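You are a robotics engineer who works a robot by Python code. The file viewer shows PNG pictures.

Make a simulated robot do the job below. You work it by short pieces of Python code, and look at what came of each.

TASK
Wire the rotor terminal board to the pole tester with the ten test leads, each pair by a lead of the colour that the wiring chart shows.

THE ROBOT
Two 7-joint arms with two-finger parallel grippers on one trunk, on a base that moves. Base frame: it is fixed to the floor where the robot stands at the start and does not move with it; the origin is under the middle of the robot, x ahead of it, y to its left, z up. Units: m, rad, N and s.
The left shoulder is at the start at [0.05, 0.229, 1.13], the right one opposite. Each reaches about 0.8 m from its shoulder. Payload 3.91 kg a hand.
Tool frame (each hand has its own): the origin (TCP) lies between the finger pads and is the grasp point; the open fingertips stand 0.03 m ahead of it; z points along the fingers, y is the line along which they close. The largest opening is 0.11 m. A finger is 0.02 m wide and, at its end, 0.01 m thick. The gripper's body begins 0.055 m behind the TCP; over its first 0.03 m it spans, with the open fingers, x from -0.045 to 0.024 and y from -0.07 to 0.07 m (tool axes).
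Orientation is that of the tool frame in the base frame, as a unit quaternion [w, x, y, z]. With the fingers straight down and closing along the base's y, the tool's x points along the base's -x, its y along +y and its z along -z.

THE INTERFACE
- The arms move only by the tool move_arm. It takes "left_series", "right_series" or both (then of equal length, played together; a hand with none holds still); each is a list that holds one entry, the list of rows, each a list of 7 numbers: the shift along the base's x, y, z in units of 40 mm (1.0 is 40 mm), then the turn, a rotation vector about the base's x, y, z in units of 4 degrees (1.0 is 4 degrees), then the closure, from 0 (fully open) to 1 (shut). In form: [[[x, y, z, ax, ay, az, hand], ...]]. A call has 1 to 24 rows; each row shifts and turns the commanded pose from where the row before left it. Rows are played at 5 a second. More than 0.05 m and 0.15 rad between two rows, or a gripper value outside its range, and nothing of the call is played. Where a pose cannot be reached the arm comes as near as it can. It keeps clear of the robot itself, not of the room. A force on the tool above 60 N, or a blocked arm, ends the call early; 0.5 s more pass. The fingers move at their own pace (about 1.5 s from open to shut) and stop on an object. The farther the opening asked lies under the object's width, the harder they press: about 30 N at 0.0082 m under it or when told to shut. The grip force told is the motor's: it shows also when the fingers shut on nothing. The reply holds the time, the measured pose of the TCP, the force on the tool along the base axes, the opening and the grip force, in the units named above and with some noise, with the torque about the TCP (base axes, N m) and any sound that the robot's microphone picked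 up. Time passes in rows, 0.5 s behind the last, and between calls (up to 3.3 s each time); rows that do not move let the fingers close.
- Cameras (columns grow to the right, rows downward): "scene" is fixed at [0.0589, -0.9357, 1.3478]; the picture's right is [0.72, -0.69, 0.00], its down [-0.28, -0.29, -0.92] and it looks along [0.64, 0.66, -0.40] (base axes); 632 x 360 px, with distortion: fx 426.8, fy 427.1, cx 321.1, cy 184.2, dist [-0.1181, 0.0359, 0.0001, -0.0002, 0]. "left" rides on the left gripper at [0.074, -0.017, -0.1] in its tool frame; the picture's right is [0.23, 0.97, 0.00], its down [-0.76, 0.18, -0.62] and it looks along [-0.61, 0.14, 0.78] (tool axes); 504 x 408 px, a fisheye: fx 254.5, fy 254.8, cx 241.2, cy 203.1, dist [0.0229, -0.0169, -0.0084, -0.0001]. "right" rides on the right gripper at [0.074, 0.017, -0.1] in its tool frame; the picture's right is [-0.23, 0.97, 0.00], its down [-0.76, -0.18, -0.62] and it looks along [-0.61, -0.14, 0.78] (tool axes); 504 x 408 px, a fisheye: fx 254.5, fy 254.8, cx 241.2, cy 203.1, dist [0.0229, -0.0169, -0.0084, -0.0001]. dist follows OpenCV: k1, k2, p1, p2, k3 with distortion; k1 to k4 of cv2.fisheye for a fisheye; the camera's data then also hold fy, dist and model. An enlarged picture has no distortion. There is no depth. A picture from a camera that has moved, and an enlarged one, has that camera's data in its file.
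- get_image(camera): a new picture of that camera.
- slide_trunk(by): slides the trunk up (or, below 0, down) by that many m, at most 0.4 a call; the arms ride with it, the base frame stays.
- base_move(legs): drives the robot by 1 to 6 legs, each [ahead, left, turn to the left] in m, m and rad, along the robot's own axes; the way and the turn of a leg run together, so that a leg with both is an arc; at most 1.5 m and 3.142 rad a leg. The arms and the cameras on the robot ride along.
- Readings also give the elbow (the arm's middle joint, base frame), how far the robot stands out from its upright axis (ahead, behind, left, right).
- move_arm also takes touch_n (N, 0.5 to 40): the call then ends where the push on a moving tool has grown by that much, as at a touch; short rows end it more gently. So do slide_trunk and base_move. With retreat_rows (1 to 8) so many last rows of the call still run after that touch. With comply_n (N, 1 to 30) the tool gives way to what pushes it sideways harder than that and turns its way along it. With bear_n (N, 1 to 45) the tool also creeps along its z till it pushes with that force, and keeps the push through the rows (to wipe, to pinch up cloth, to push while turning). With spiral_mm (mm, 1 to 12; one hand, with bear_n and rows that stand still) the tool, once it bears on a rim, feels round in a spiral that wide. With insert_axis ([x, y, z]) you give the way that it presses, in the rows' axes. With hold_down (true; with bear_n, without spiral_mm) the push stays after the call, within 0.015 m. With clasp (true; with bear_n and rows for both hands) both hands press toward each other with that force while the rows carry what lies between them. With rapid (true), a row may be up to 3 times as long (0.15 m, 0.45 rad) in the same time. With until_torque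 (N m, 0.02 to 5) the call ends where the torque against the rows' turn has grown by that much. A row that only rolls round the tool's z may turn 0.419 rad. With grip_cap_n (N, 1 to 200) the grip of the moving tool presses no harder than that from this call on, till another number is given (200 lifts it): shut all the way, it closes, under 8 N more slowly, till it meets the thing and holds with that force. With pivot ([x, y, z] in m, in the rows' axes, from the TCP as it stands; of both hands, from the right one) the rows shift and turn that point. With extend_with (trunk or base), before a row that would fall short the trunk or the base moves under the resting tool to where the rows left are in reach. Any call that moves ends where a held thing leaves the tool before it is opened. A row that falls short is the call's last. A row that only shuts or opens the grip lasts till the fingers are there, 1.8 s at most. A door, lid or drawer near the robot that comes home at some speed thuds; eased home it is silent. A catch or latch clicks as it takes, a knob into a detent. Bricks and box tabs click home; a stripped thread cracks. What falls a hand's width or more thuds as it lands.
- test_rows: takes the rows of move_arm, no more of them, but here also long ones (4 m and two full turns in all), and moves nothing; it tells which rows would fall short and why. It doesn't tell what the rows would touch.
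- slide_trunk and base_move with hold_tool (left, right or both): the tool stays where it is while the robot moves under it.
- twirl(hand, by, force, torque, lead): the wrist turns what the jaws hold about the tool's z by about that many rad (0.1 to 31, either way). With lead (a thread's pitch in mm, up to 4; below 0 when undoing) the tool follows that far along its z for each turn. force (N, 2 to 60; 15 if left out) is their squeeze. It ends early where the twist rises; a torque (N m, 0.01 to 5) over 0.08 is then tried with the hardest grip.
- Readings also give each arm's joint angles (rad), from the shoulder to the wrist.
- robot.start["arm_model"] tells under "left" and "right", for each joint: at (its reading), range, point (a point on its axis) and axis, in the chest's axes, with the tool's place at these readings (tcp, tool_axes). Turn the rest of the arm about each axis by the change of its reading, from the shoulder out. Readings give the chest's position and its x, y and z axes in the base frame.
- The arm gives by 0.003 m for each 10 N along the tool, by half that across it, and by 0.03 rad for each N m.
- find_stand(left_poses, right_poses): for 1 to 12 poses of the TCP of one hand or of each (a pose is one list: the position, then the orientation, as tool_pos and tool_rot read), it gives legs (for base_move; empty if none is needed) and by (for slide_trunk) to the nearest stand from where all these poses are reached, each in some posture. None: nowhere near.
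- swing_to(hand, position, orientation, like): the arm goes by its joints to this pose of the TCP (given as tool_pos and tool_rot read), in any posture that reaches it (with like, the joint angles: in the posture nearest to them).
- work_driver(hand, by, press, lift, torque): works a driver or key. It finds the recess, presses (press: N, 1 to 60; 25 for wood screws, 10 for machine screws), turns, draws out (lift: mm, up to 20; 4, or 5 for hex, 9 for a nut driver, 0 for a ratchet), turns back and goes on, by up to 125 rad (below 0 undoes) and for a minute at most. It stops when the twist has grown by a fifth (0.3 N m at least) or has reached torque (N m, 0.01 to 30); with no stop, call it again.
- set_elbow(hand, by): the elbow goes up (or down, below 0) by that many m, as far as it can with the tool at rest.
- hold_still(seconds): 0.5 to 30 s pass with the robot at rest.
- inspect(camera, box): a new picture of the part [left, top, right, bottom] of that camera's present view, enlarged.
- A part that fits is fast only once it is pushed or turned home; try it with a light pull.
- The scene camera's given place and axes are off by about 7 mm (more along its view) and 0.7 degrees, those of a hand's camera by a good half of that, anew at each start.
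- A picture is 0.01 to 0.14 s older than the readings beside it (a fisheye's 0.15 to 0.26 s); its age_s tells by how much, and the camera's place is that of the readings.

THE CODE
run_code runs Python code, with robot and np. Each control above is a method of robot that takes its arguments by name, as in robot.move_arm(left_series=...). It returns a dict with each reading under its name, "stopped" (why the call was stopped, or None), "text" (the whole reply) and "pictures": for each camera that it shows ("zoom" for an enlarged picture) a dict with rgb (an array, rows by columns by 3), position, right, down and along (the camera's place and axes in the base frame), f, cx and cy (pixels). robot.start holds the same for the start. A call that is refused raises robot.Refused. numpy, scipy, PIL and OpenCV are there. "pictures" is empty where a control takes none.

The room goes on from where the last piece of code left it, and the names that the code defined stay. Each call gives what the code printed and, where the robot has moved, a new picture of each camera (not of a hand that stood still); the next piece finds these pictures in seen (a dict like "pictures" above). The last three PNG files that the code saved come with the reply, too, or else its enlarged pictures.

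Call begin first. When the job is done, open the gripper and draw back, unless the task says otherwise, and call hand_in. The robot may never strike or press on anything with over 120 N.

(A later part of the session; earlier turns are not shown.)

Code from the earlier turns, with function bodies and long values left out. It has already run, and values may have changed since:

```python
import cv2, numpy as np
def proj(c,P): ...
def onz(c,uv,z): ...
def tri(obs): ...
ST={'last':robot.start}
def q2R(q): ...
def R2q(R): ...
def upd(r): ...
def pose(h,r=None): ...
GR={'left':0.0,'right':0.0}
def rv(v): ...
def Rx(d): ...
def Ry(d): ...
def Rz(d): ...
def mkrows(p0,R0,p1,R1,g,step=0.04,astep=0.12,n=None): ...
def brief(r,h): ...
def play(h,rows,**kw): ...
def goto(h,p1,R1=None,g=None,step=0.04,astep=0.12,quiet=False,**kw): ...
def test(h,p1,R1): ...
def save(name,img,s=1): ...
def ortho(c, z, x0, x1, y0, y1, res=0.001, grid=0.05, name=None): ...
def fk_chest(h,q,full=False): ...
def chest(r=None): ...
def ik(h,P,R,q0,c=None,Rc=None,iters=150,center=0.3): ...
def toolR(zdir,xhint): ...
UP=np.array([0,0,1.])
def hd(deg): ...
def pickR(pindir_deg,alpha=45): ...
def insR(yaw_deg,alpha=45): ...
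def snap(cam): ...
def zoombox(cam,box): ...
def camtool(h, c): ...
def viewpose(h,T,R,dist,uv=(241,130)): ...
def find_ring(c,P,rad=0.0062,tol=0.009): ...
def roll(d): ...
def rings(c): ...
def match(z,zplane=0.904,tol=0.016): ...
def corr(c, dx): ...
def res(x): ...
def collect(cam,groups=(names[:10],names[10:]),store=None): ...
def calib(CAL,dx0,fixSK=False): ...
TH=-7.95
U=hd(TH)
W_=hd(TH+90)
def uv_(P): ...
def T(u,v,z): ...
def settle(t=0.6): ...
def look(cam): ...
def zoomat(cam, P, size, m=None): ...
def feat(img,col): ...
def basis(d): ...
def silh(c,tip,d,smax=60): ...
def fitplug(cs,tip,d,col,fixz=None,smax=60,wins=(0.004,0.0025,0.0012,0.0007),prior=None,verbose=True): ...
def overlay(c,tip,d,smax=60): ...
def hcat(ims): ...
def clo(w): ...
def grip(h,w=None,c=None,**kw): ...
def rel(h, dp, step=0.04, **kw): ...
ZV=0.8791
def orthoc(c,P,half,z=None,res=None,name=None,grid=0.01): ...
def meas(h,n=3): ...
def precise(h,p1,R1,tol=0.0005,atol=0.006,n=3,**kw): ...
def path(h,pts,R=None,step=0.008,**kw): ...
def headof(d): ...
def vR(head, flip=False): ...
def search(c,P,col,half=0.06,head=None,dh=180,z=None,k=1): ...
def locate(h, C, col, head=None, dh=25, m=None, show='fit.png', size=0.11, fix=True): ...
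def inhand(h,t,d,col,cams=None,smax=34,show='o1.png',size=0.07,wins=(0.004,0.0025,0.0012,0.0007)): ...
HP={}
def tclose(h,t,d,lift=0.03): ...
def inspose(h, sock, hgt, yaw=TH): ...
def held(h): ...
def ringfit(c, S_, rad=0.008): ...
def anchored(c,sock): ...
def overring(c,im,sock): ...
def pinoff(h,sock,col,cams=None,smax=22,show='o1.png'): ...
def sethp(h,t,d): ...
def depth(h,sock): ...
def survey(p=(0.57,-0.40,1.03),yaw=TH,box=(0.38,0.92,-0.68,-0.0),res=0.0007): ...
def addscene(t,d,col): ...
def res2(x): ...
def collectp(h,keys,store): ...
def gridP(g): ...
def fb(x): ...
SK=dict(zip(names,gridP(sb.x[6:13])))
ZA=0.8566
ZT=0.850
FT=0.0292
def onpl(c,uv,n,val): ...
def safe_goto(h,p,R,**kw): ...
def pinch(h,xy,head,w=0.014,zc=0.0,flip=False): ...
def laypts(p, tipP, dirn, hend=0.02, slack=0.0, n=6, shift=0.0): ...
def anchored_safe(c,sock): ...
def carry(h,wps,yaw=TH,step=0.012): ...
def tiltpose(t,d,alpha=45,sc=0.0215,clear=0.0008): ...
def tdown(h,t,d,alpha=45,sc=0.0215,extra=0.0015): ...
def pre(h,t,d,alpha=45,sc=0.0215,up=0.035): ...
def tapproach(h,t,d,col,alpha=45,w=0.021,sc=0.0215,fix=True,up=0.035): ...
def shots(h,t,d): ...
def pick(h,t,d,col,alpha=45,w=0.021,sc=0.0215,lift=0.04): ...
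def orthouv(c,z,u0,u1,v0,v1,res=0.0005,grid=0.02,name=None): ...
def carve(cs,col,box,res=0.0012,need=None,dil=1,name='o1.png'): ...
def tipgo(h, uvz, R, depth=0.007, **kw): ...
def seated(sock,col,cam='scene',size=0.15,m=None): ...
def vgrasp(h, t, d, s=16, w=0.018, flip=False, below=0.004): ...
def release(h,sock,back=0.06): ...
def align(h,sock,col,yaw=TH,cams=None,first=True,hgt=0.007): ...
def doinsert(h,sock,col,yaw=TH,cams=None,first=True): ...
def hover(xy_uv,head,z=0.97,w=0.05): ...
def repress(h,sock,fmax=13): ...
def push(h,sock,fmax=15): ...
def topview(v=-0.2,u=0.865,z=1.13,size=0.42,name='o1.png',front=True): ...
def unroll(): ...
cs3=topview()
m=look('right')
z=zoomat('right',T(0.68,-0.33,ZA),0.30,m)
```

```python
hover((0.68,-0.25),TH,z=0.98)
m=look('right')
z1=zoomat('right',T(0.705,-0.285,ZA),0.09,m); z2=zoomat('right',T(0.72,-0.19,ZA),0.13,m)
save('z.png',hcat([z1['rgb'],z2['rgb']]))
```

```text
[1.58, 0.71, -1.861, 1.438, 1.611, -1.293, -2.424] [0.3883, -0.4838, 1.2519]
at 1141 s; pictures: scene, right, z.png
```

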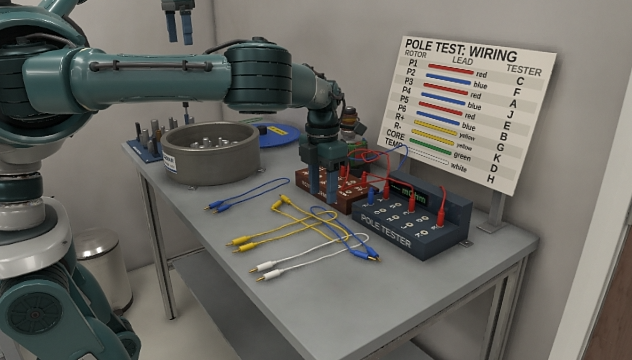

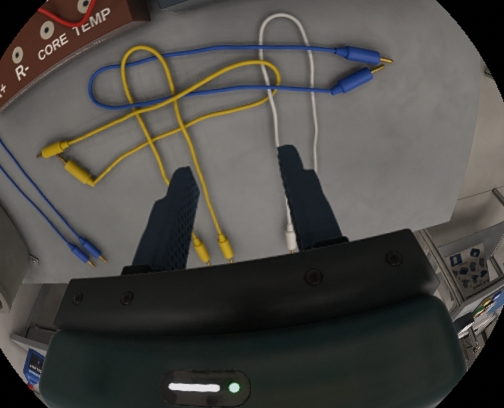

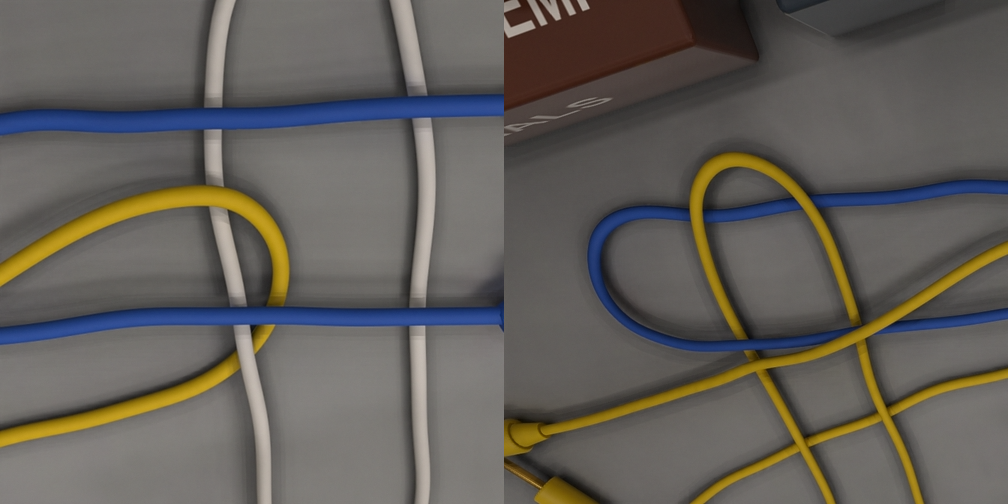

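```python
h='right'
m=look(h)
tF,dF=locate(h,T(0.695,-0.362,0)[:2],'blue',TH-69,dh=12,m=m,size=0.09,show='fit.png'); print(uv_(tF),headof(dF)-TH)
tB,dB=locate(h,T(0.719,-0.372,0)[:2],'blue',TH-100,dh=12,m=m,size=0.09,show='o1.png'); print(uv_(tB),headof(dB)-TH)
tY,dY=locate(h,T(0.708,-0.04,0)[:2],'yellow',TH+90,dh=12,m=m,size=0.11,show='z.png'); print(uv_(tY),headof(dY)-TH)
print(robot.start['arm_model']['right'] if False else [j['range'] for j in robot.start['arm_model']['right']['joints']] if 'joints' in robot.start['arm_model']['right'] else robot.start['arm_model']['right'].keys())
```

```text
score 1.04 fit tip [ 0.6453 -0.4903  0.8566] d [ 0.2197 -0.9756 -0.0011] head -77.3 n [148] med err mm 0.06
[[ 0.707  -0.3963  0.8566]] -69.35704046775753
score 0.93 fit tip [ 0.647  -0.5008  0.8564] d [-0.3591 -0.9333 -0.0064] head -111.0 n [146] med err mm 0.11
[[ 0.71   -0.4065  0.8564]] -103.09673207603325
score 1.20 fit tip [ 0.7002 -0.1093  0.8565] d [ 0.1826  0.9832 -0.0015] head 79.5 n [135] med err mm 0.33
[[ 0.7086 -0.0114  0.8565]] 87.42872343906532
dict_keys(['at', 'range', 'point', 'axis', 'slides', 'tcp', 'tool_axes'])
at 1141 s; pictures: fit.png, o1.png, z.png
```

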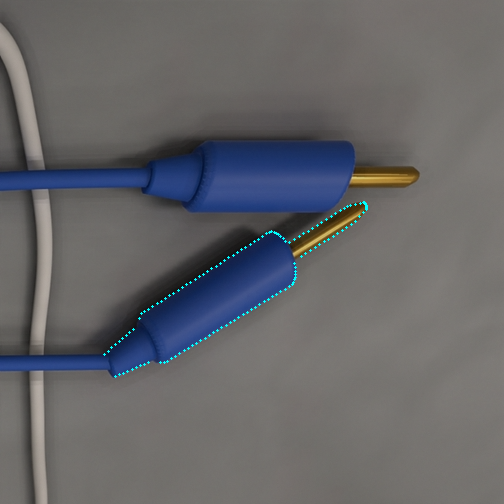

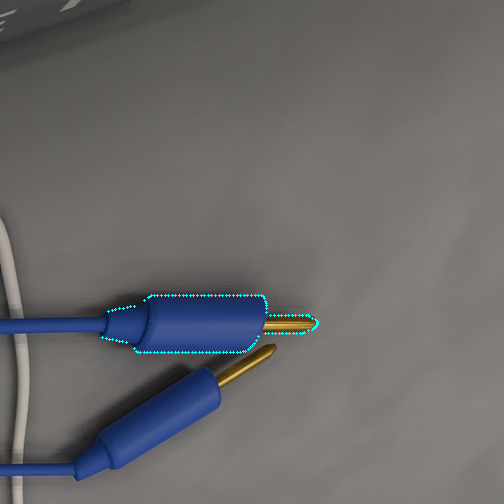

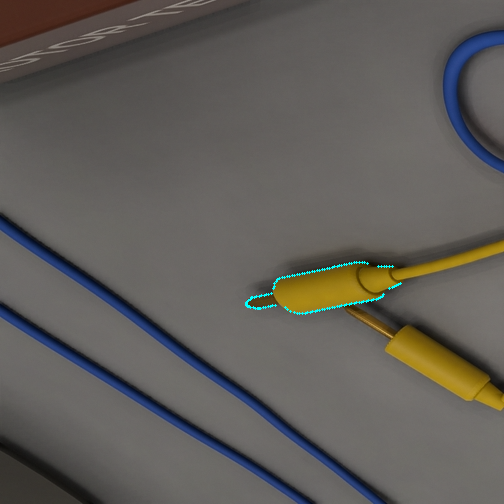

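```python
def holdinfo(h,t,d):
    p,R=pose(h); HP[h]=(R.T@(np.array(t)-p),R.T@np.array(d)); return HP[h]
def vmove(h,wps,step=0.01):
    # waypoints (u,v,z of the plug's rear end, pin heading relative to TH); tool stays upright
    for u,v,z,hh in wps:
        tt,dd=HP[h]; p,R=pose(h); d=R@dd
        a=(TH+hh-headof(d)+180)%360-180
        R1=rv(UP*np.radians(a))@R; R1=rv(np.cross(R1[:,2],-UP))@R1
        rear=tt-0.06*dd
        r=safe_goto(h,T(u,v,z)-R1@rear,R1,step=step,astep=0.1,quiet=True)
        if r['stopped']: raise RuntimeError(r['stopped'])
    r=settle(); brief(r,h); print(r[h+'_joint angles']); return r
def vput(h,w=0.019,up=0.06):
    p,R=pose(h); t,d=held(h); c=t-0.034*d
    r=rel(h,[0,0,ZA-c[2]-0.0005],step=0.002,touch_n=3); brief(r,h)
    grip(h,w=w); settle(0.5); r=rel(h,[0,0,up],step=0.008); settle(1.0)
print(robot.start['arm_model']['right']['range'])
vgrasp(h,tF,dF,s=27,w=0.018,flip=True)
print(holdinfo(h,tF,dF))
rel(h,[0,0,0.006],step=0.003)
vmove(h,[(0.66,-0.345,0.866,-95),(0.60,-0.368,0.864,-125)],step=0.006)
z=zoomat('scene',T(0.65,-0.3,ZA),0.5); save('z.png',z['rgb'])
```

```text
[[-1.15192, 2.96706], [-0.40143, 2.56563], [-2.56563, 2.56563], [0.03491, 2.51327], [-2.86234, 2.86234], [-2.00713, 2.00713], [-3.00197, 3.00197]]
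Traceback (most recent call last):
  File "code136", line 18, in <module>
    vgrasp(h,tF,dF,s=27,w=0.018,flip=True)
    ~~~~~~^^^^^^^^^^^^^^^^^^^^^^^^^^^^^^^^
  File "code108", line 6, in vgrasp
    safe_goto(h,np.r_[c[:2],max(pose(h)[0][2],c[2]+0.05)],R,quiet=True)
    ~~~~~~~~~^^^^^^^^^^^^^^^^^^^^^^^^^^^^^^^^^^^^^^^^^^^^^^^^^^^^^^^^^^
  File "code64", line 4, in safe_goto
    if not tx.startswith('every'): raise RuntimeError(tx)
                                   ^^^^^^^^^^^^^^^^^^^^^^
RuntimeError: right hand would fall short: row 4, 5, 6, 7, 8, 9, 10, 11, 12 (row 4: joint 7 at its end (1 is at the shoulder); short by 0.006 m and 0.122 rad; another posture of the arm reaches the last pose; with extend_with the robot looks for a place from which the rows are in reach)
at 1141 s; pictures: scene
```

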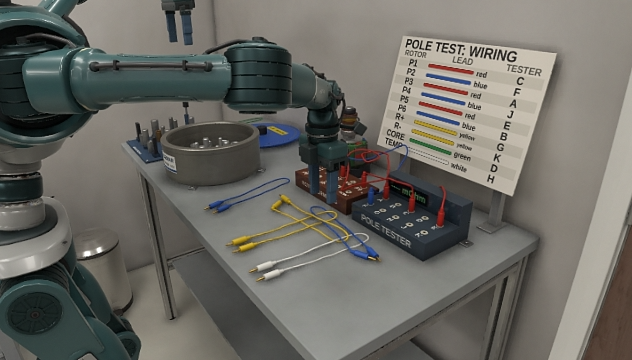

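```python
vgrasp(h,tF,dF,s=27,w=0.018,flip=False)
print(holdinfo(h,tF,dF))
rel(h,[0,0,0.006],step=0.003)
vmove(h,[(0.66,-0.345,0.866,-95),(0.60,-0.368,0.864,-125)],step=0.006)
z=zoomat('scene',T(0.65,-0.3,ZA),0.5); save('z.png',z['rgb'])
```

```text
precise 1 err mm [-0.3  0.1 -0.1] deg 0.49
right t 1150.1 pos [ 0.6358 -0.4458  0.8806] z [ 0.004  0.005 -1.   ] y [-0.977 -0.214 -0.005] F [0.6, 0.1, 0.2] w 0.0178 gf 0.0 stop None
width 0.0114
(array([0.0455, 0.0003, 0.024 ]), array([ 1.    , -0.0062,  0.0002]))
right t 1156.9 pos [ 0.535  -0.4595  0.8885] z [ 0.002  0.001 -1.   ] y [-0.735  0.678 -0.001] F [-0.2, 0.3, -0.3] w 0.0114 gf 30.2 stop None
[1.414, 1.084, -1.932, 1.6, 1.473, -1.075, -0.408]
at 1157 s; pictures: scene, right, z.png
```

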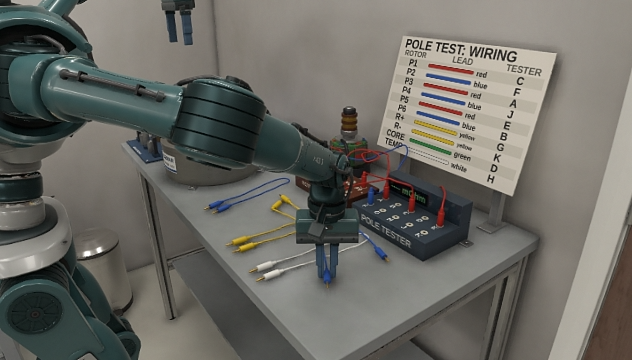

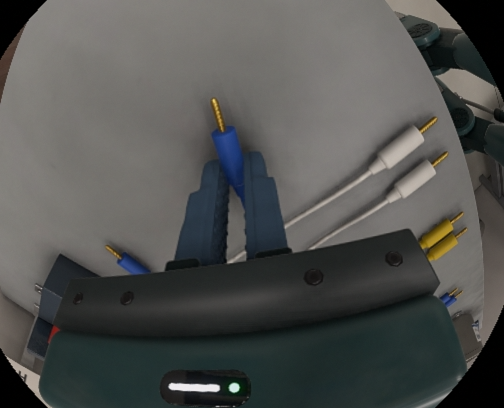

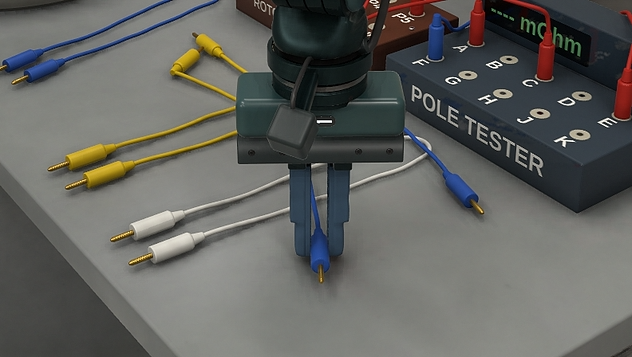

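```python
vput(h)
def over(u=0.67,v=-0.27,z=1.06,box=(0.45,0.84,-0.56,0.08),res=0.0008,head=TH):
    hover((u,v),head,z=z); m=look('right'); orthouv(m,ZA,*box,res=res,name='o1.png'); return m
m=over(0.70,-0.27,1.07)
z=zoomat('right',T(0.70,-0.27,ZA),0.30,m); save('z.png',z['rgb'])
```

```text
right t 1161.6 pos [ 0.534  -0.459   0.8817] z [ 0.002  0.001 -1.   ] y [-0.735  0.678 -0.001] F [0.5, 0.3, -0.3] w 0.0114 gf 30.1 stop stopped in row 5 (right hand): the force on the tool changed by as much as was asked; the commanded pose now lies on the row's line, as far along as the tool got
[1.669, 0.712, -1.723, 1.34, 1.656, -1.508, -2.52] [0.3838, -0.4821, 1.2777]
at 1171 s; pictures: scene, right, o1.png, z.png
```

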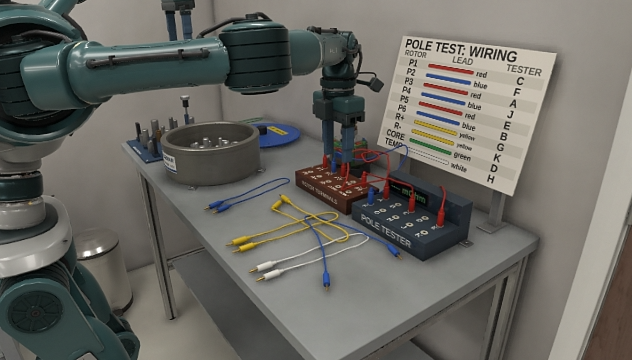

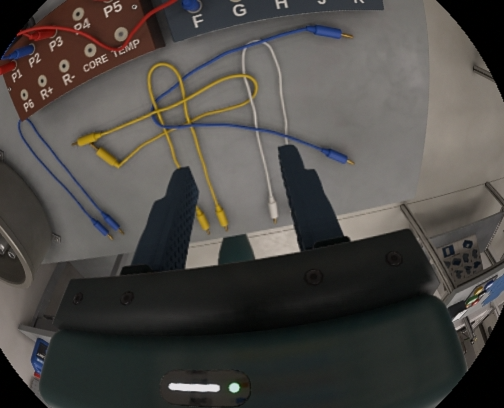

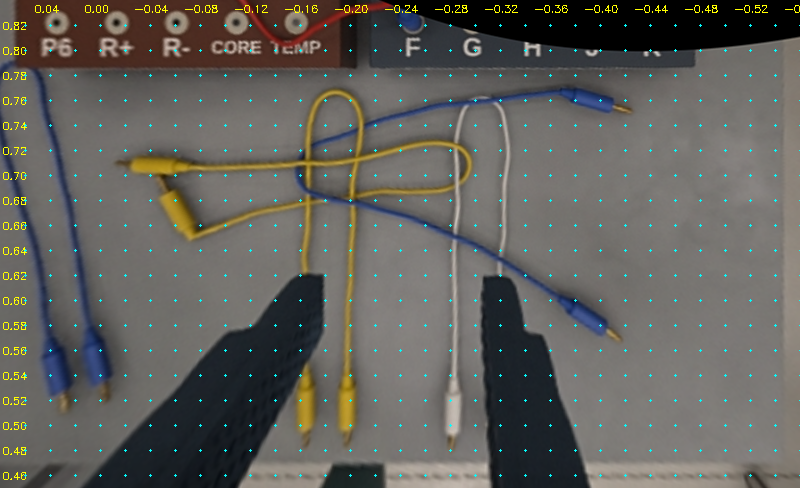

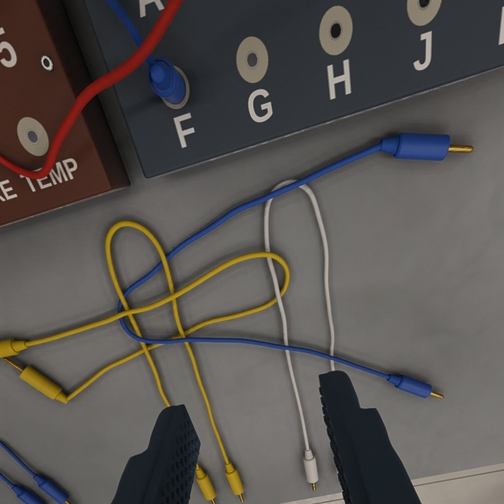

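```python
safe_goto(h,T(0.69,-0.05,0.96),vR(TH-90),g=clo(0.05),quiet=True); settle(1.0)
m=look(h)
tY,dY=locate(h,T(0.708,-0.045,0)[:2],'yellow',TH+88,dh=12,m=m,size=0.11,show='z.png'); print(uv_(tY),headof(dY)-TH)
print(ST['last']['right_joint angles'])
```

```text
score 1.25 fit tip [ 0.6997 -0.11    0.8565] d [ 0.1922  0.9814 -0.0018] head 78.9 n [144] med err mm 0.23
[[ 0.7081 -0.0121  0.8565]] 86.86888490693482
[1.494, 0.182, -1.812, 1.143, 1.609, -1.311, -0.613]
at 1175 s; pictures: scene, right, z.png
```

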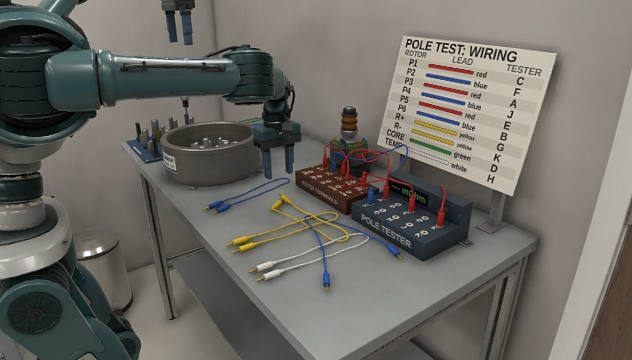

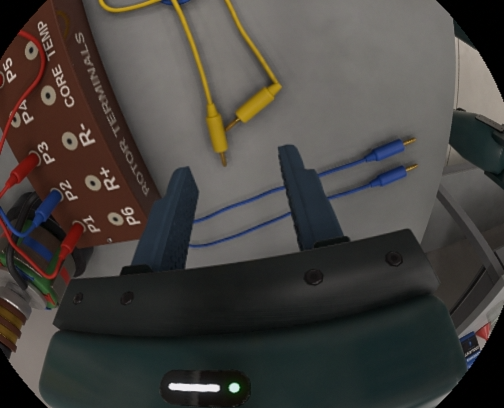

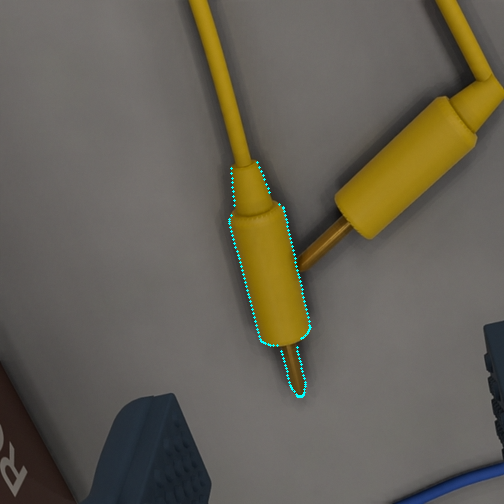

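```python
vgrasp(h,tY,dY,s=2.5,w=0.018,flip=True)
print(holdinfo(h,tY,dY))
w=ST['last']['right_gripper_width']
assert 0.010<w<0.0125
rel(h,[0,0,0.012],step=0.004)
vmove(h,[(0.708,-0.08,0.90,87),(0.712,-0.125,0.975,70),(0.715,-0.2,1.03,35)],step=0.01)
z1=zoomat('scene',T(0.70,-0.25,0.93),0.55)
vmove(h,[(0.72,-0.3,1.05,-10),(0.715,-0.39,1.02,-55)],step=0.01)
z=zoomat('scene',T(0.70,-0.3,0.93),0.55); save('z.png',z['rgb']); save('o1.png',z1['rgb'])
```

```text
precise 1 err mm [-0.6  0.1 -0.9] deg 0.26
right t 1182.3 pos [ 0.6958 -0.1285  0.8824] z [-0.006 -0.002 -1.   ] y [-0.981  0.191  0.005] F [-0.4, 0.5, -0.3] w 0.0187 gf 0.1 stop None
width 0.0118
(array([-0.0189, -0.0004,  0.0257]), array([-1.    , -0.0008, -0.0015]))
right t 1191.7 pos [ 0.7165 -0.2778  1.0574] z [ 0.002  0.    -1.   ] y [-0.451  0.892 -0.   ] F [-0.5, -1.0, 0.1] w 0.0118 gf 30.1 stop None
[1.621, 0.387, -1.731, 1.028, 1.684, -1.473, 0.023]
right t 1198.6 pos [ 0.6738 -0.5232  1.0455] z [-0.001  0.003 -1.   ] y [0.887 0.461 0.001] F [-0.4, -0.2, -1.2] w 0.0118 gf 30.0 stop None
[1.604, 0.754, -1.74, 0.866, 1.688, -1.475, 1.058]
at 1199 s; pictures: scene, right, z.png, o1.png
```

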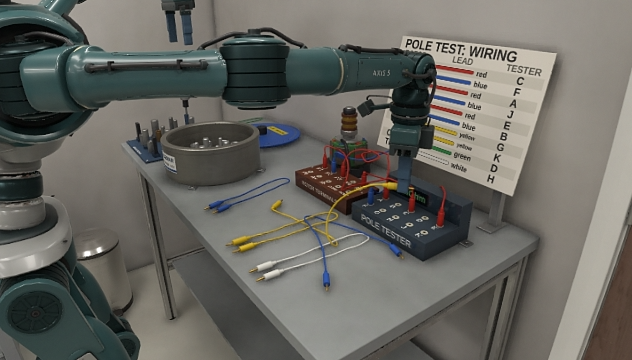

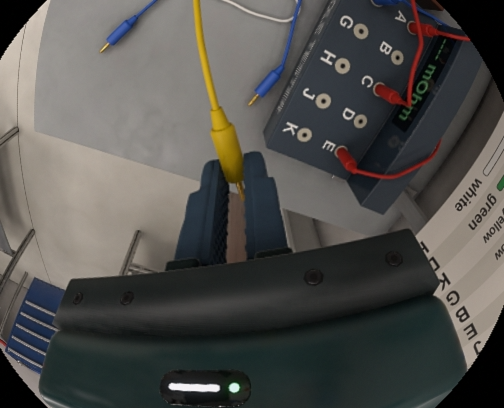

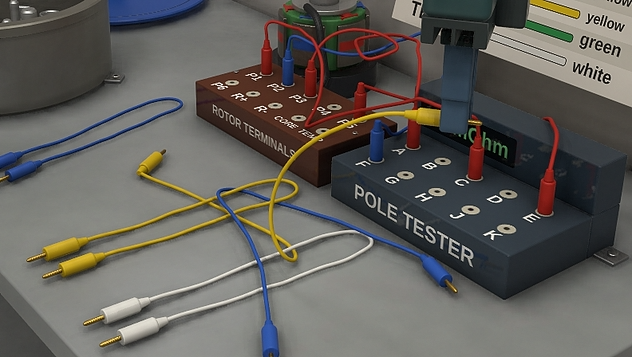

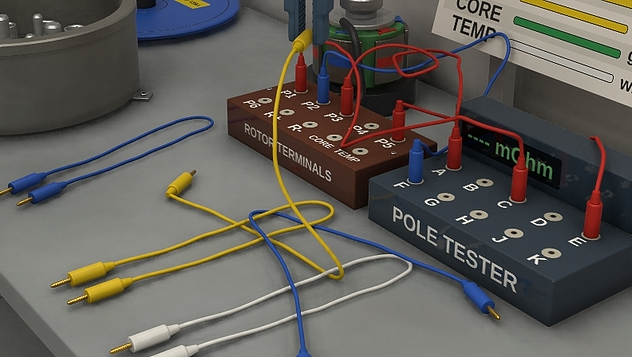

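```python
vmove(h,[(0.70,-0.475,0.96,-88),(0.675,-0.50,0.90,-108)],step=0.008)
z1=zoomat('scene',T(0.68,-0.33,0.88),0.5)
vmove(h,[(0.655,-0.48,0.868,-122)],step=0.006)
z=zoomat('scene',T(0.68,-0.33,0.88),0.5); save('z.png',z['rgb']); save('o1.png',z1['rgb'])
```

```text
right t 1205.1 pos [ 0.5815 -0.625   0.9258] z [ 0.  0. -1.] y [ 0.898 -0.441  0.   ] F [0.0, -0.6, 0.7] w 0.0118 gf 30.4 stop None
[1.41, 0.984, -1.824, 0.885, 1.752, -1.218, 1.77]
right t 1207.9 pos [ 0.5561 -0.5979  0.8946] z [ 0.004  0.002 -1.   ] y [ 0.771 -0.637  0.002] F [-0.4, -1.3, -1.0] w 0.0118 gf 29.4 stop None
[1.365, 1.072, -1.845, 1.105, 1.698, -1.117, 2.142]
at 1208 s; pictures: scene, right, z.png, o1.png
```

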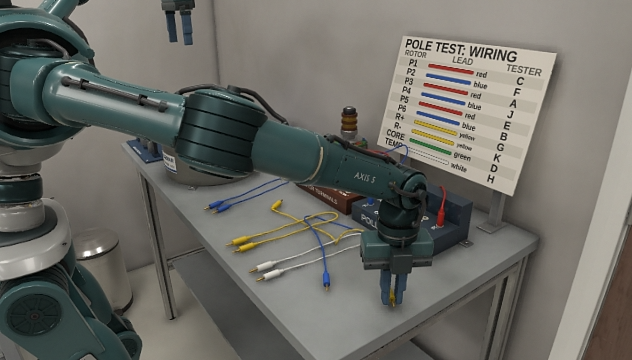

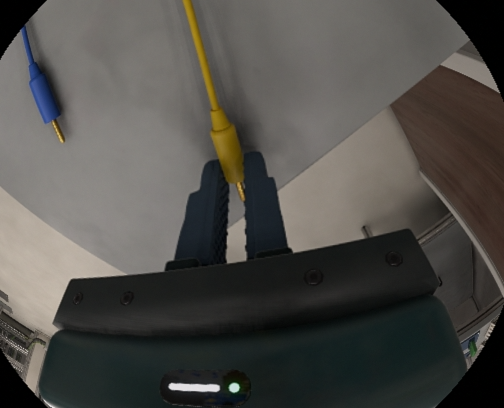

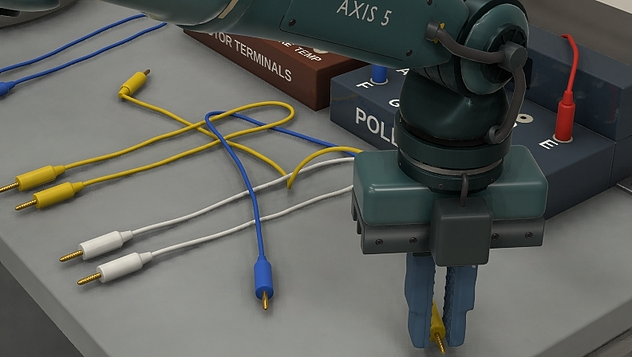

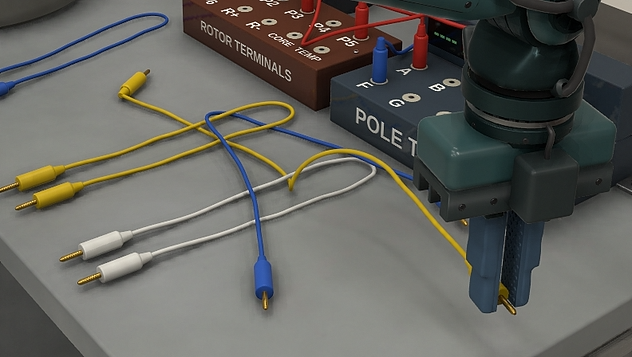

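```python
vput(h,w=0.02,up=0.07)
safe_goto(h,T(0.66,-0.42,1.03),vR(TH-60),quiet=True)
m=over(0.71,-0.31,1.06)
z=zoomat('right',T(0.72,-0.30,ZA),0.30,m); save('z.png',z['rgb'])
```

```text
right t 1209.7 pos [ 0.5568 -0.5987  0.8816] z [ 0.004  0.002 -1.   ] y [ 0.771 -0.637  0.002] F [0.0, 1.1, 1.9] w 0.0118 gf 29.6 stop None
Traceback (most recent call last):
  File "code142", line 2, in <module>
    safe_goto(h,T(0.66,-0.42,1.03),vR(TH-60),quiet=True)
    ~~~~~~~~~^^^^^^^^^^^^^^^^^^^^^^^^^^^^^^^^^^^^^^^^^^^
  File "code64", line 4, in safe_goto
    if not tx.startswith('every'): raise RuntimeError(tx)
                                   ^^^^^^^^^^^^^^^^^^^^^^
RuntimeError: right hand would fall short: row 7, 8, 9, 10, 11, 12 (row 7: joint 6, 7 at its end (1 is at the shoulder); short by 0.011 m and 0.175 rad; another posture of the arm reaches the last pose; with extend_with the robot looks for a place from which the rows are in reach)
at 1214 s; pictures: scene, right
```

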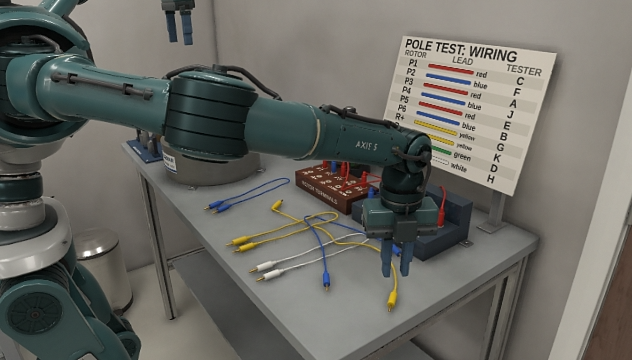

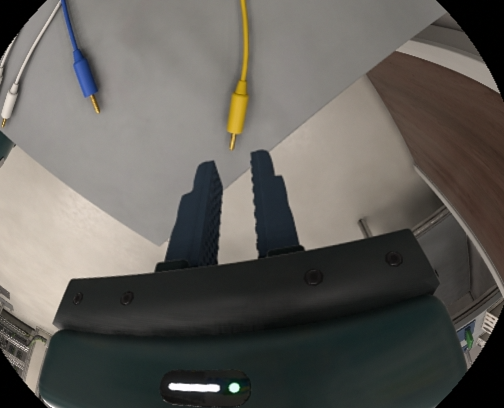

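```python
def turnto(h,p1,head,g=None):
    # upright tool; pick the way round which keeps joint 7 in range
    p0,R0=pose(h); j=ST['last'][h+'_joint angles'][6]; h0=headof(R0[:,0]); a=(head-h0+180)%360-180
    if abs(j-np.radians(a))>2.85: a=a-360*np.sign(a)
    n=int(np.ceil(abs(a)/100)) or 1
    for i in range(1,n+1): r=safe_goto(h,p0+(np.array(p1)-p0)*i/n,vR(h0+a*i/n),g=g,quiet=True)
    return r
rel(h,[0,0,0.06])
turnto(h,T(0.71,-0.31,1.06),TH)
m=over(0.71,-0.31,1.06)
z=zoomat('right',T(0.72,-0.30,ZA),0.30,m); save('z.png',z['rgb'])
```

```text
[1.564, 0.77, -1.574, 1.279, 1.569, -1.557, -2.63] [0.3731, -0.4945, 1.2528]
at 1228 s; pictures: scene, right, o1.png, z.png
```

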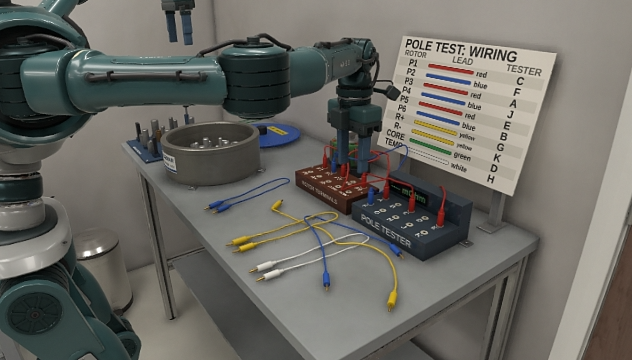

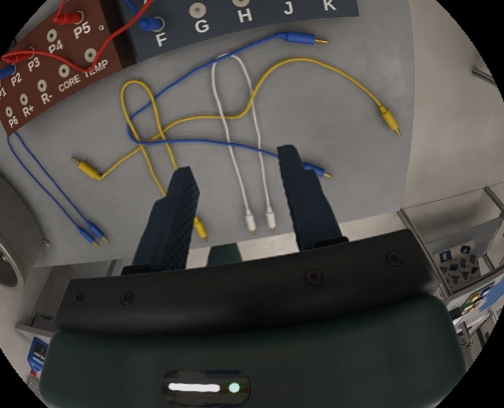

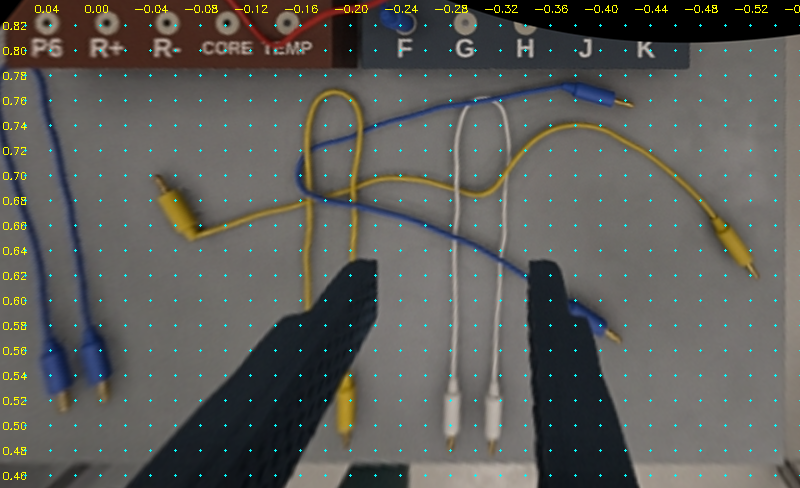

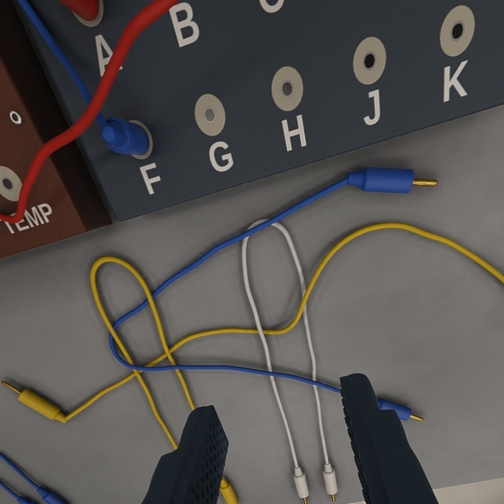

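```python
turnto(h,T(0.72,-0.41,0.97),TH-103,g=clo(0.04)); settle(1.0)
m=look(h)
tB,dB=locate(h,T(0.765,-0.394,0)[:2],'blue',TH-103,dh=12,m=m,size=0.13,show='z.png'); print(uv_(tB),headof(dB)-TH)
c=tB-dB*0.007; c[2]=ZV+0.001
print(test(h,c,vR(headof(dB))))
Rl=rv(W_*np.radians(-8))@vR(headof(dB)); print(uv_(Rl[:,2]),test(h,c-0.004*U,Rl))
orthouv(m,0.8955,0.74,0.88,-0.50,-0.30,res=0.0004,name='o1.png')
```

```text
score 1.28 fit tip [ 0.6882 -0.5284  0.8566] d [-0.4037 -0.9149  0.0006] head -113.8 n [146] med err mm 0.10
[[ 0.7547 -0.4281  0.8566]] -105.86202183728757
every row is in reach
[[ 0.1392  0.     -0.9903]] every row is in reach
at 1233 s; pictures: scene, right, z.png, o1.png
```

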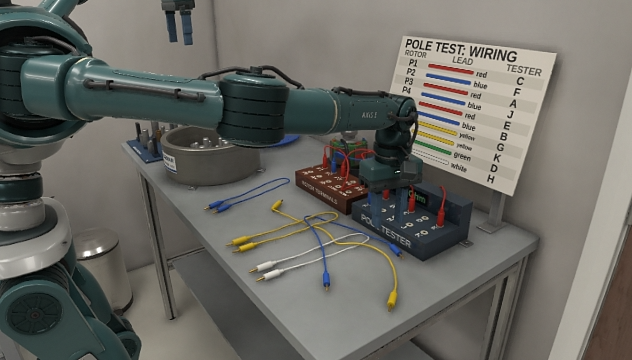

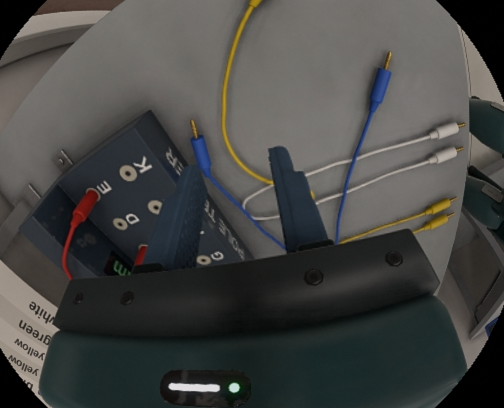

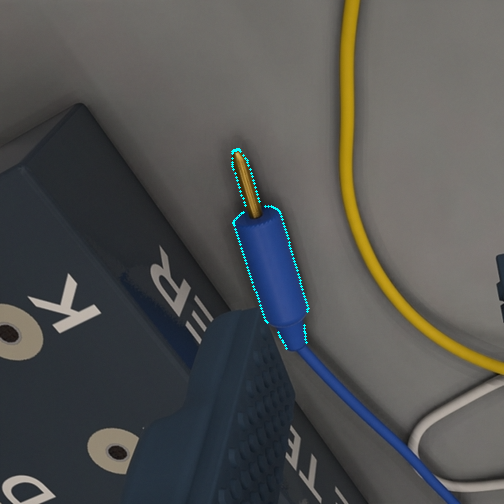

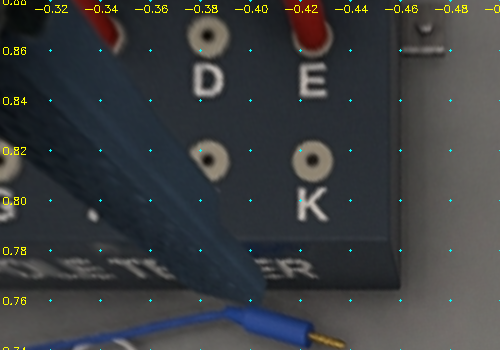

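```python
Rl=rv(W_*np.radians(-6))@vR(TH-103)
c=tB-dB*0.006; tipc=np.r_[c[:2],ZT+0.0032]; pc=tipc-Rl[:,2]*FT
GR[h]=clo(0.010)
safe_goto(h,pc-Rl[:,2]*0.07,Rl,quiet=True,step=0.02); settle(1.5)
r=goto(h,pc-Rl[:,2]*0.018,Rl,step=0.005,touch_n=3); 
p1,_=precise(h,pc-Rl[:,2]*0.015,Rl,tol=0.0009,atol=0.01,n=2)
r=rel(h,pc-p1,step=0.002,touch_n=3); brief(r,h); settle()
shots(h,tB,dB)
```

```text
right t 1237.5 pos [ 0.6853 -0.5215  0.9001] z [ 0.108 -0.013 -0.994] y [-0.929  0.355 -0.106] F [0.3, -0.2, -0.5] w 0.0091 gf 0.2 stop None
precise 0 err mm [-0.1  0.4  0.7] deg 0.50
right t 1241.5 pos [ 0.6881 -0.5214  0.8807] z [ 0.097 -0.013 -0.995] y [-0.931  0.352 -0.095] F [-1.0, -0.8, 2.5] w 0.0091 gf 0.2 stop None
at 1242 s; pictures: scene, right, o1.png
```

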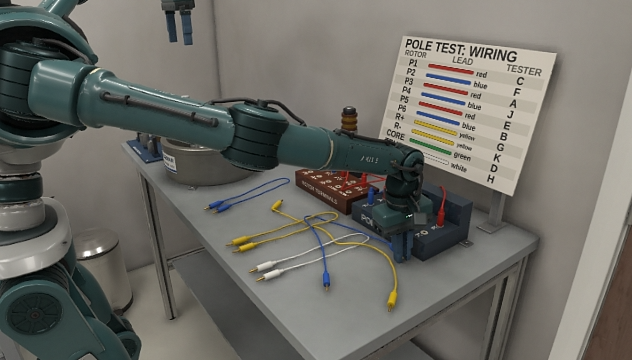

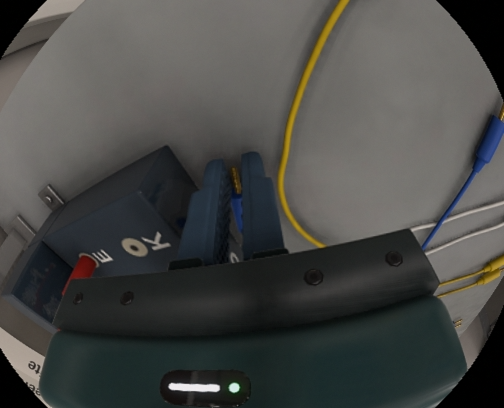

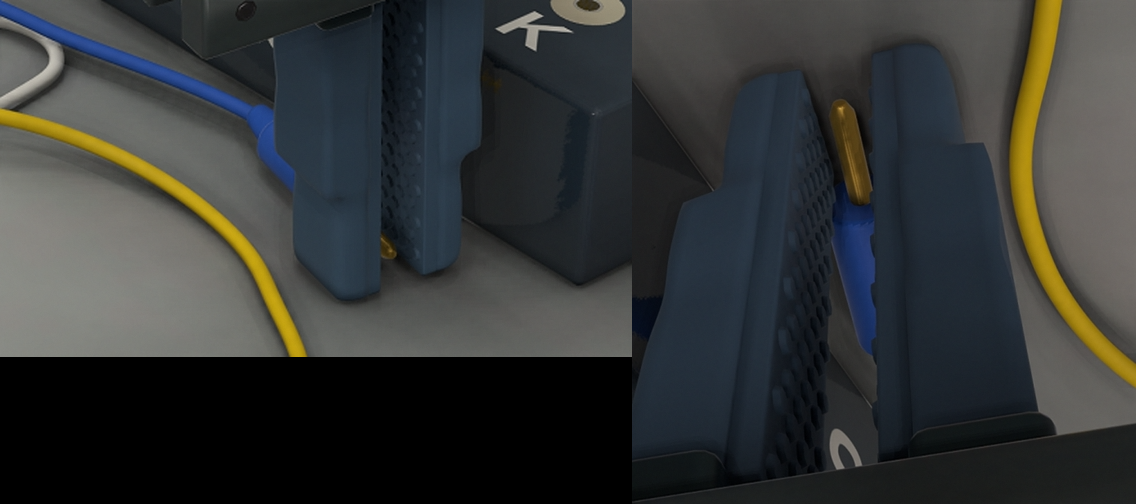

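```python
rel(h,[0,0,0.0008]); r=grip(h,c=1.0); r=settle(); print(r['right_gripper_width'])
holdinfo(h,tB,dB)
r=rel(h,[0,0,0.03]-0.005*U,step=0.005); brief(r,h)
vmove(h,[(0.72,-0.378,0.89,-100),(0.678,-0.377,0.872,-103)],step=0.006)
z=zoomat('scene',T(0.68,-0.35,0.88),0.4); save('z.png',z['rgb'])
```

```text
0.0026
right t 1245.6 pos [ 0.6818 -0.5213  0.9123] z [ 0.103 -0.019 -0.995] y [-0.93   0.352 -0.103] F [0.3, 0.1, -0.1] w 0.0026 gf 29.9 stop None
right t 1250.3 pos [ 0.5986 -0.5175  0.8975] z [-0.005  0.004 -1.   ] y [-0.953  0.304  0.006] F [-0.1, -0.6, -1.1] w 0.0026 gf 30.0 stop None
[1.262, 0.944, -1.634, 1.171, 1.527, -1.216, -1.162]
at 1250 s; pictures: scene, right, z.png
```

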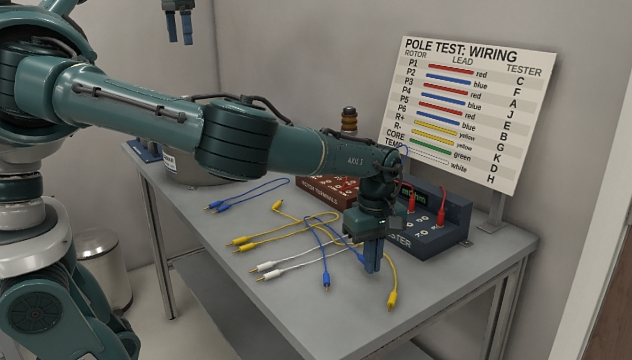

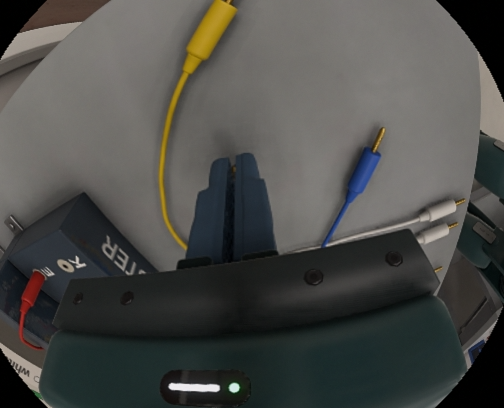

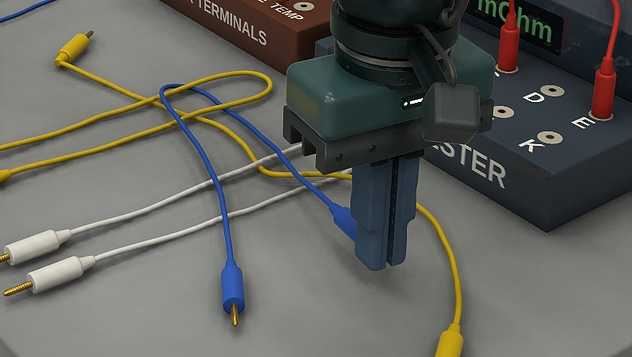

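```python
vput(h,w=0.016,up=0.08)
rel(h,[0,0.03,0.0]); GR[h]=clo(0.04); grip(h,w=0.04); settle(1.5)
m=look(h)
tB,dB=locate(h,T(0.672,-0.402,0)[:2],'blue',TH-103,dh=25,m=m,size=0.13,show='z.png',fix=False); print(uv_(tB),headof(dB)-TH,dB)
```

```text
right t 1252.3 pos [ 0.5996 -0.5165  0.8823] z [-0.004  0.002 -1.   ] y [-0.951  0.309  0.004] F [0.0, -0.4, -0.2] w 0.0026 gf 30.3 stop None
score 1.24 fit tip [ 0.5956 -0.5225  0.8509] d [-0.3349 -0.941  -0.049 ] head -109.6 n [150] med err mm 0.03
[[ 0.6622 -0.4351  0.8509]] -101.64128493799168 [-0.3349 -0.941  -0.049 ]
at 1260 s; pictures: scene, right, z.png
```

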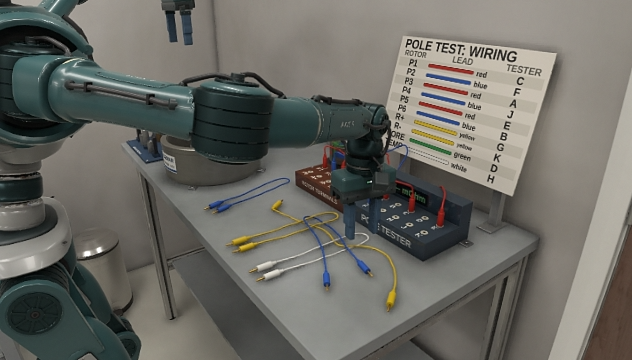

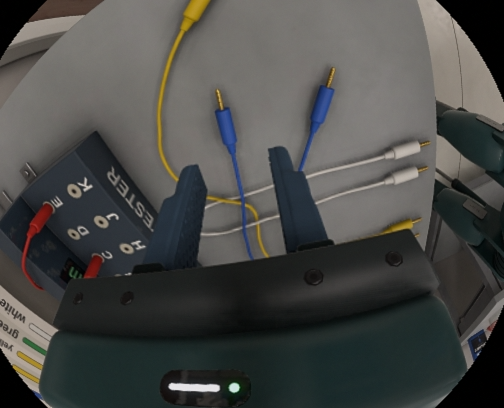

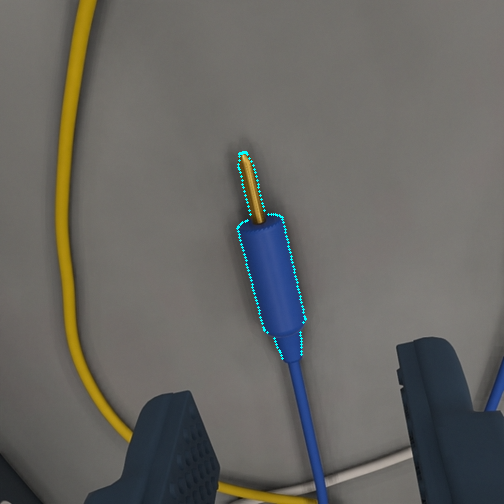

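```python
tB,dB=locate(h,T(0.672,-0.402,0)[:2],'blue',TH-103,dh=25,m=m,size=0.13,show=None)
pre(h,tB,dB)
t,d=inhand(h,tB,dB,'blue',['right','scene'],smax=60,size=0.1,wins=(0.002,0.0012,0.0007)); print(uv_(t),d)
t2,d2=locate(h,tB-0.034*dB,'blue',headof(dB),dh=12,size=0.09); print(uv_(t2))
```

```text
score 1.23 fit tip [ 0.5946 -0.5233  0.8566] d [-0.3414 -0.9399  0.0003] head -110.0 n [148] med err mm 0.11
[1.372, 0.532, -1.946, 1.094, 1.114, -1.67, -0.672]
fit tip [ 0.5953 -0.5219  0.8567] d [-0.3387 -0.9408 -0.0124] head -109.8 n [150, 137] med err mm 0.11
[[ 0.6618 -0.4345  0.8567]] [-0.3387 -0.9408 -0.0124]
score 1.17 fit tip [ 0.5952 -0.5219  0.8566] d [-0.3413 -0.9399 -0.0004] head -110.0 n [151] med err mm 0.06
[[ 0.6617 -0.4346  0.8566]]
at 1263 s; pictures: scene, right, o1.png, fit.png
```

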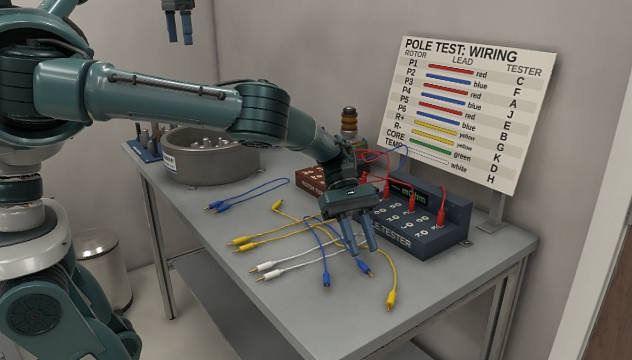

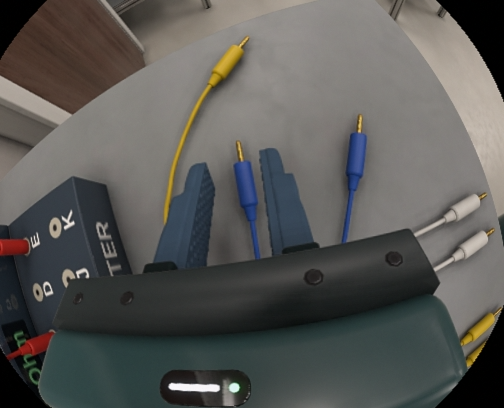

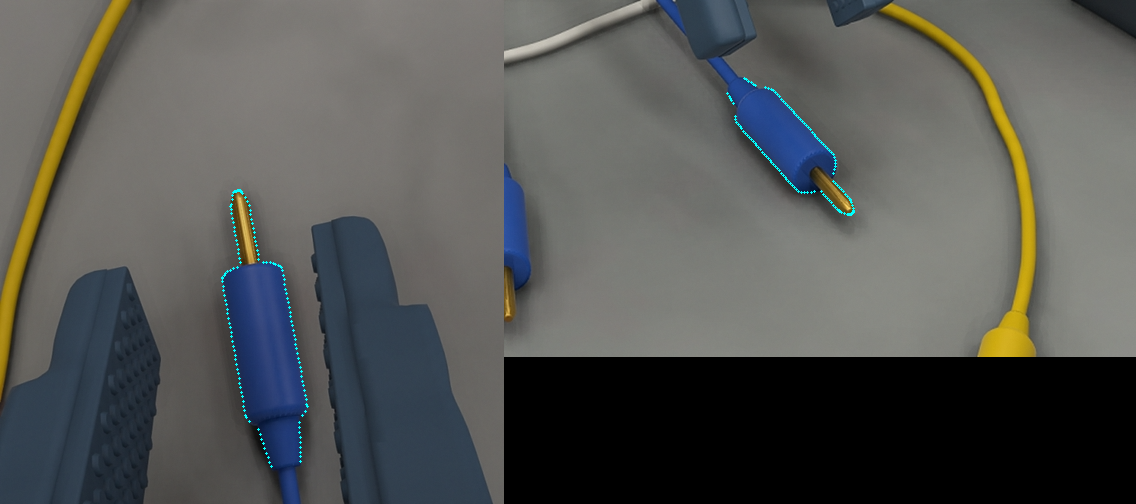

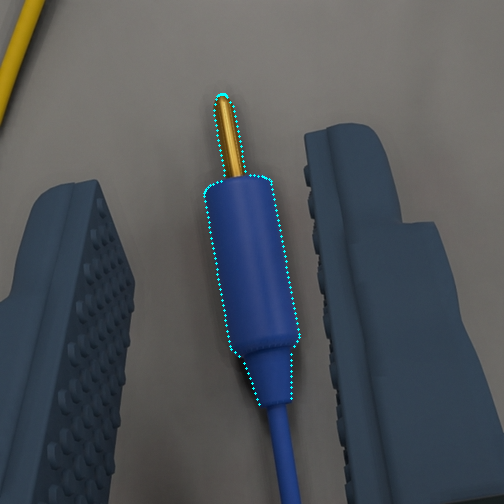

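```python
ok=pick(h,t2,d2,'blue'); print(ok)
if ok:
    rel(h,[0,0,0.04],step=0.01)
    carry(h,[(0.70,-0.35,0.93,TH+60),(0.735,-0.29,0.975,TH+30)])
    z=zoomat('scene',T(0.72,-0.25,0.93),0.5); save('z.png',z['rgb'])
```

```text
[1.365, 0.539, -1.929, 1.103, 1.096, -1.686, -0.675]
score 1.17 fit tip [ 0.5955 -0.5227  0.8566] d [-0.3405 -0.9402 -0.0004] head -109.9 n [151] med err mm 0.06
precise 1 err mm [ 1.8 -0.9  0.8] deg 0.50
no touch dz mm -1.2 F [-0.4, 0.4, 2.8]
right t 1273.0 pos [ 0.6142 -0.4713  0.8778] z [-0.237 -0.667 -0.706] y [-0.943  0.334  0.   ] F [-0.5, 0.6, 2.0] w 0.0116 gf 29.7 stop None
right t 1275.6 pos [ 0.6135 -0.4725  0.9173] z [-0.233 -0.666 -0.709] y [-0.943  0.331 -0.001] F [0.0, 0.3, 0.1] w 0.0116 gf 29.9 stop None
expected in tool [0.0228 0.     0.0522] [0.708  0.     0.7061]
True
right t 1284.1 pos [ 0.6688 -0.3964  1.0304] z [ 0.651  0.271 -0.709] y [-0.384  0.923  0.001] F [-0.5, -0.4, -0.8] w 0.0116 gf 29.7 stop None
[1.312, 1.143, -1.522, 1.709, 1.389, -0.618, 0.068] [0.269, -0.5541, 1.2195]
at 1284 s; pictures: scene, right, fit.png, o1.png, z.png
```

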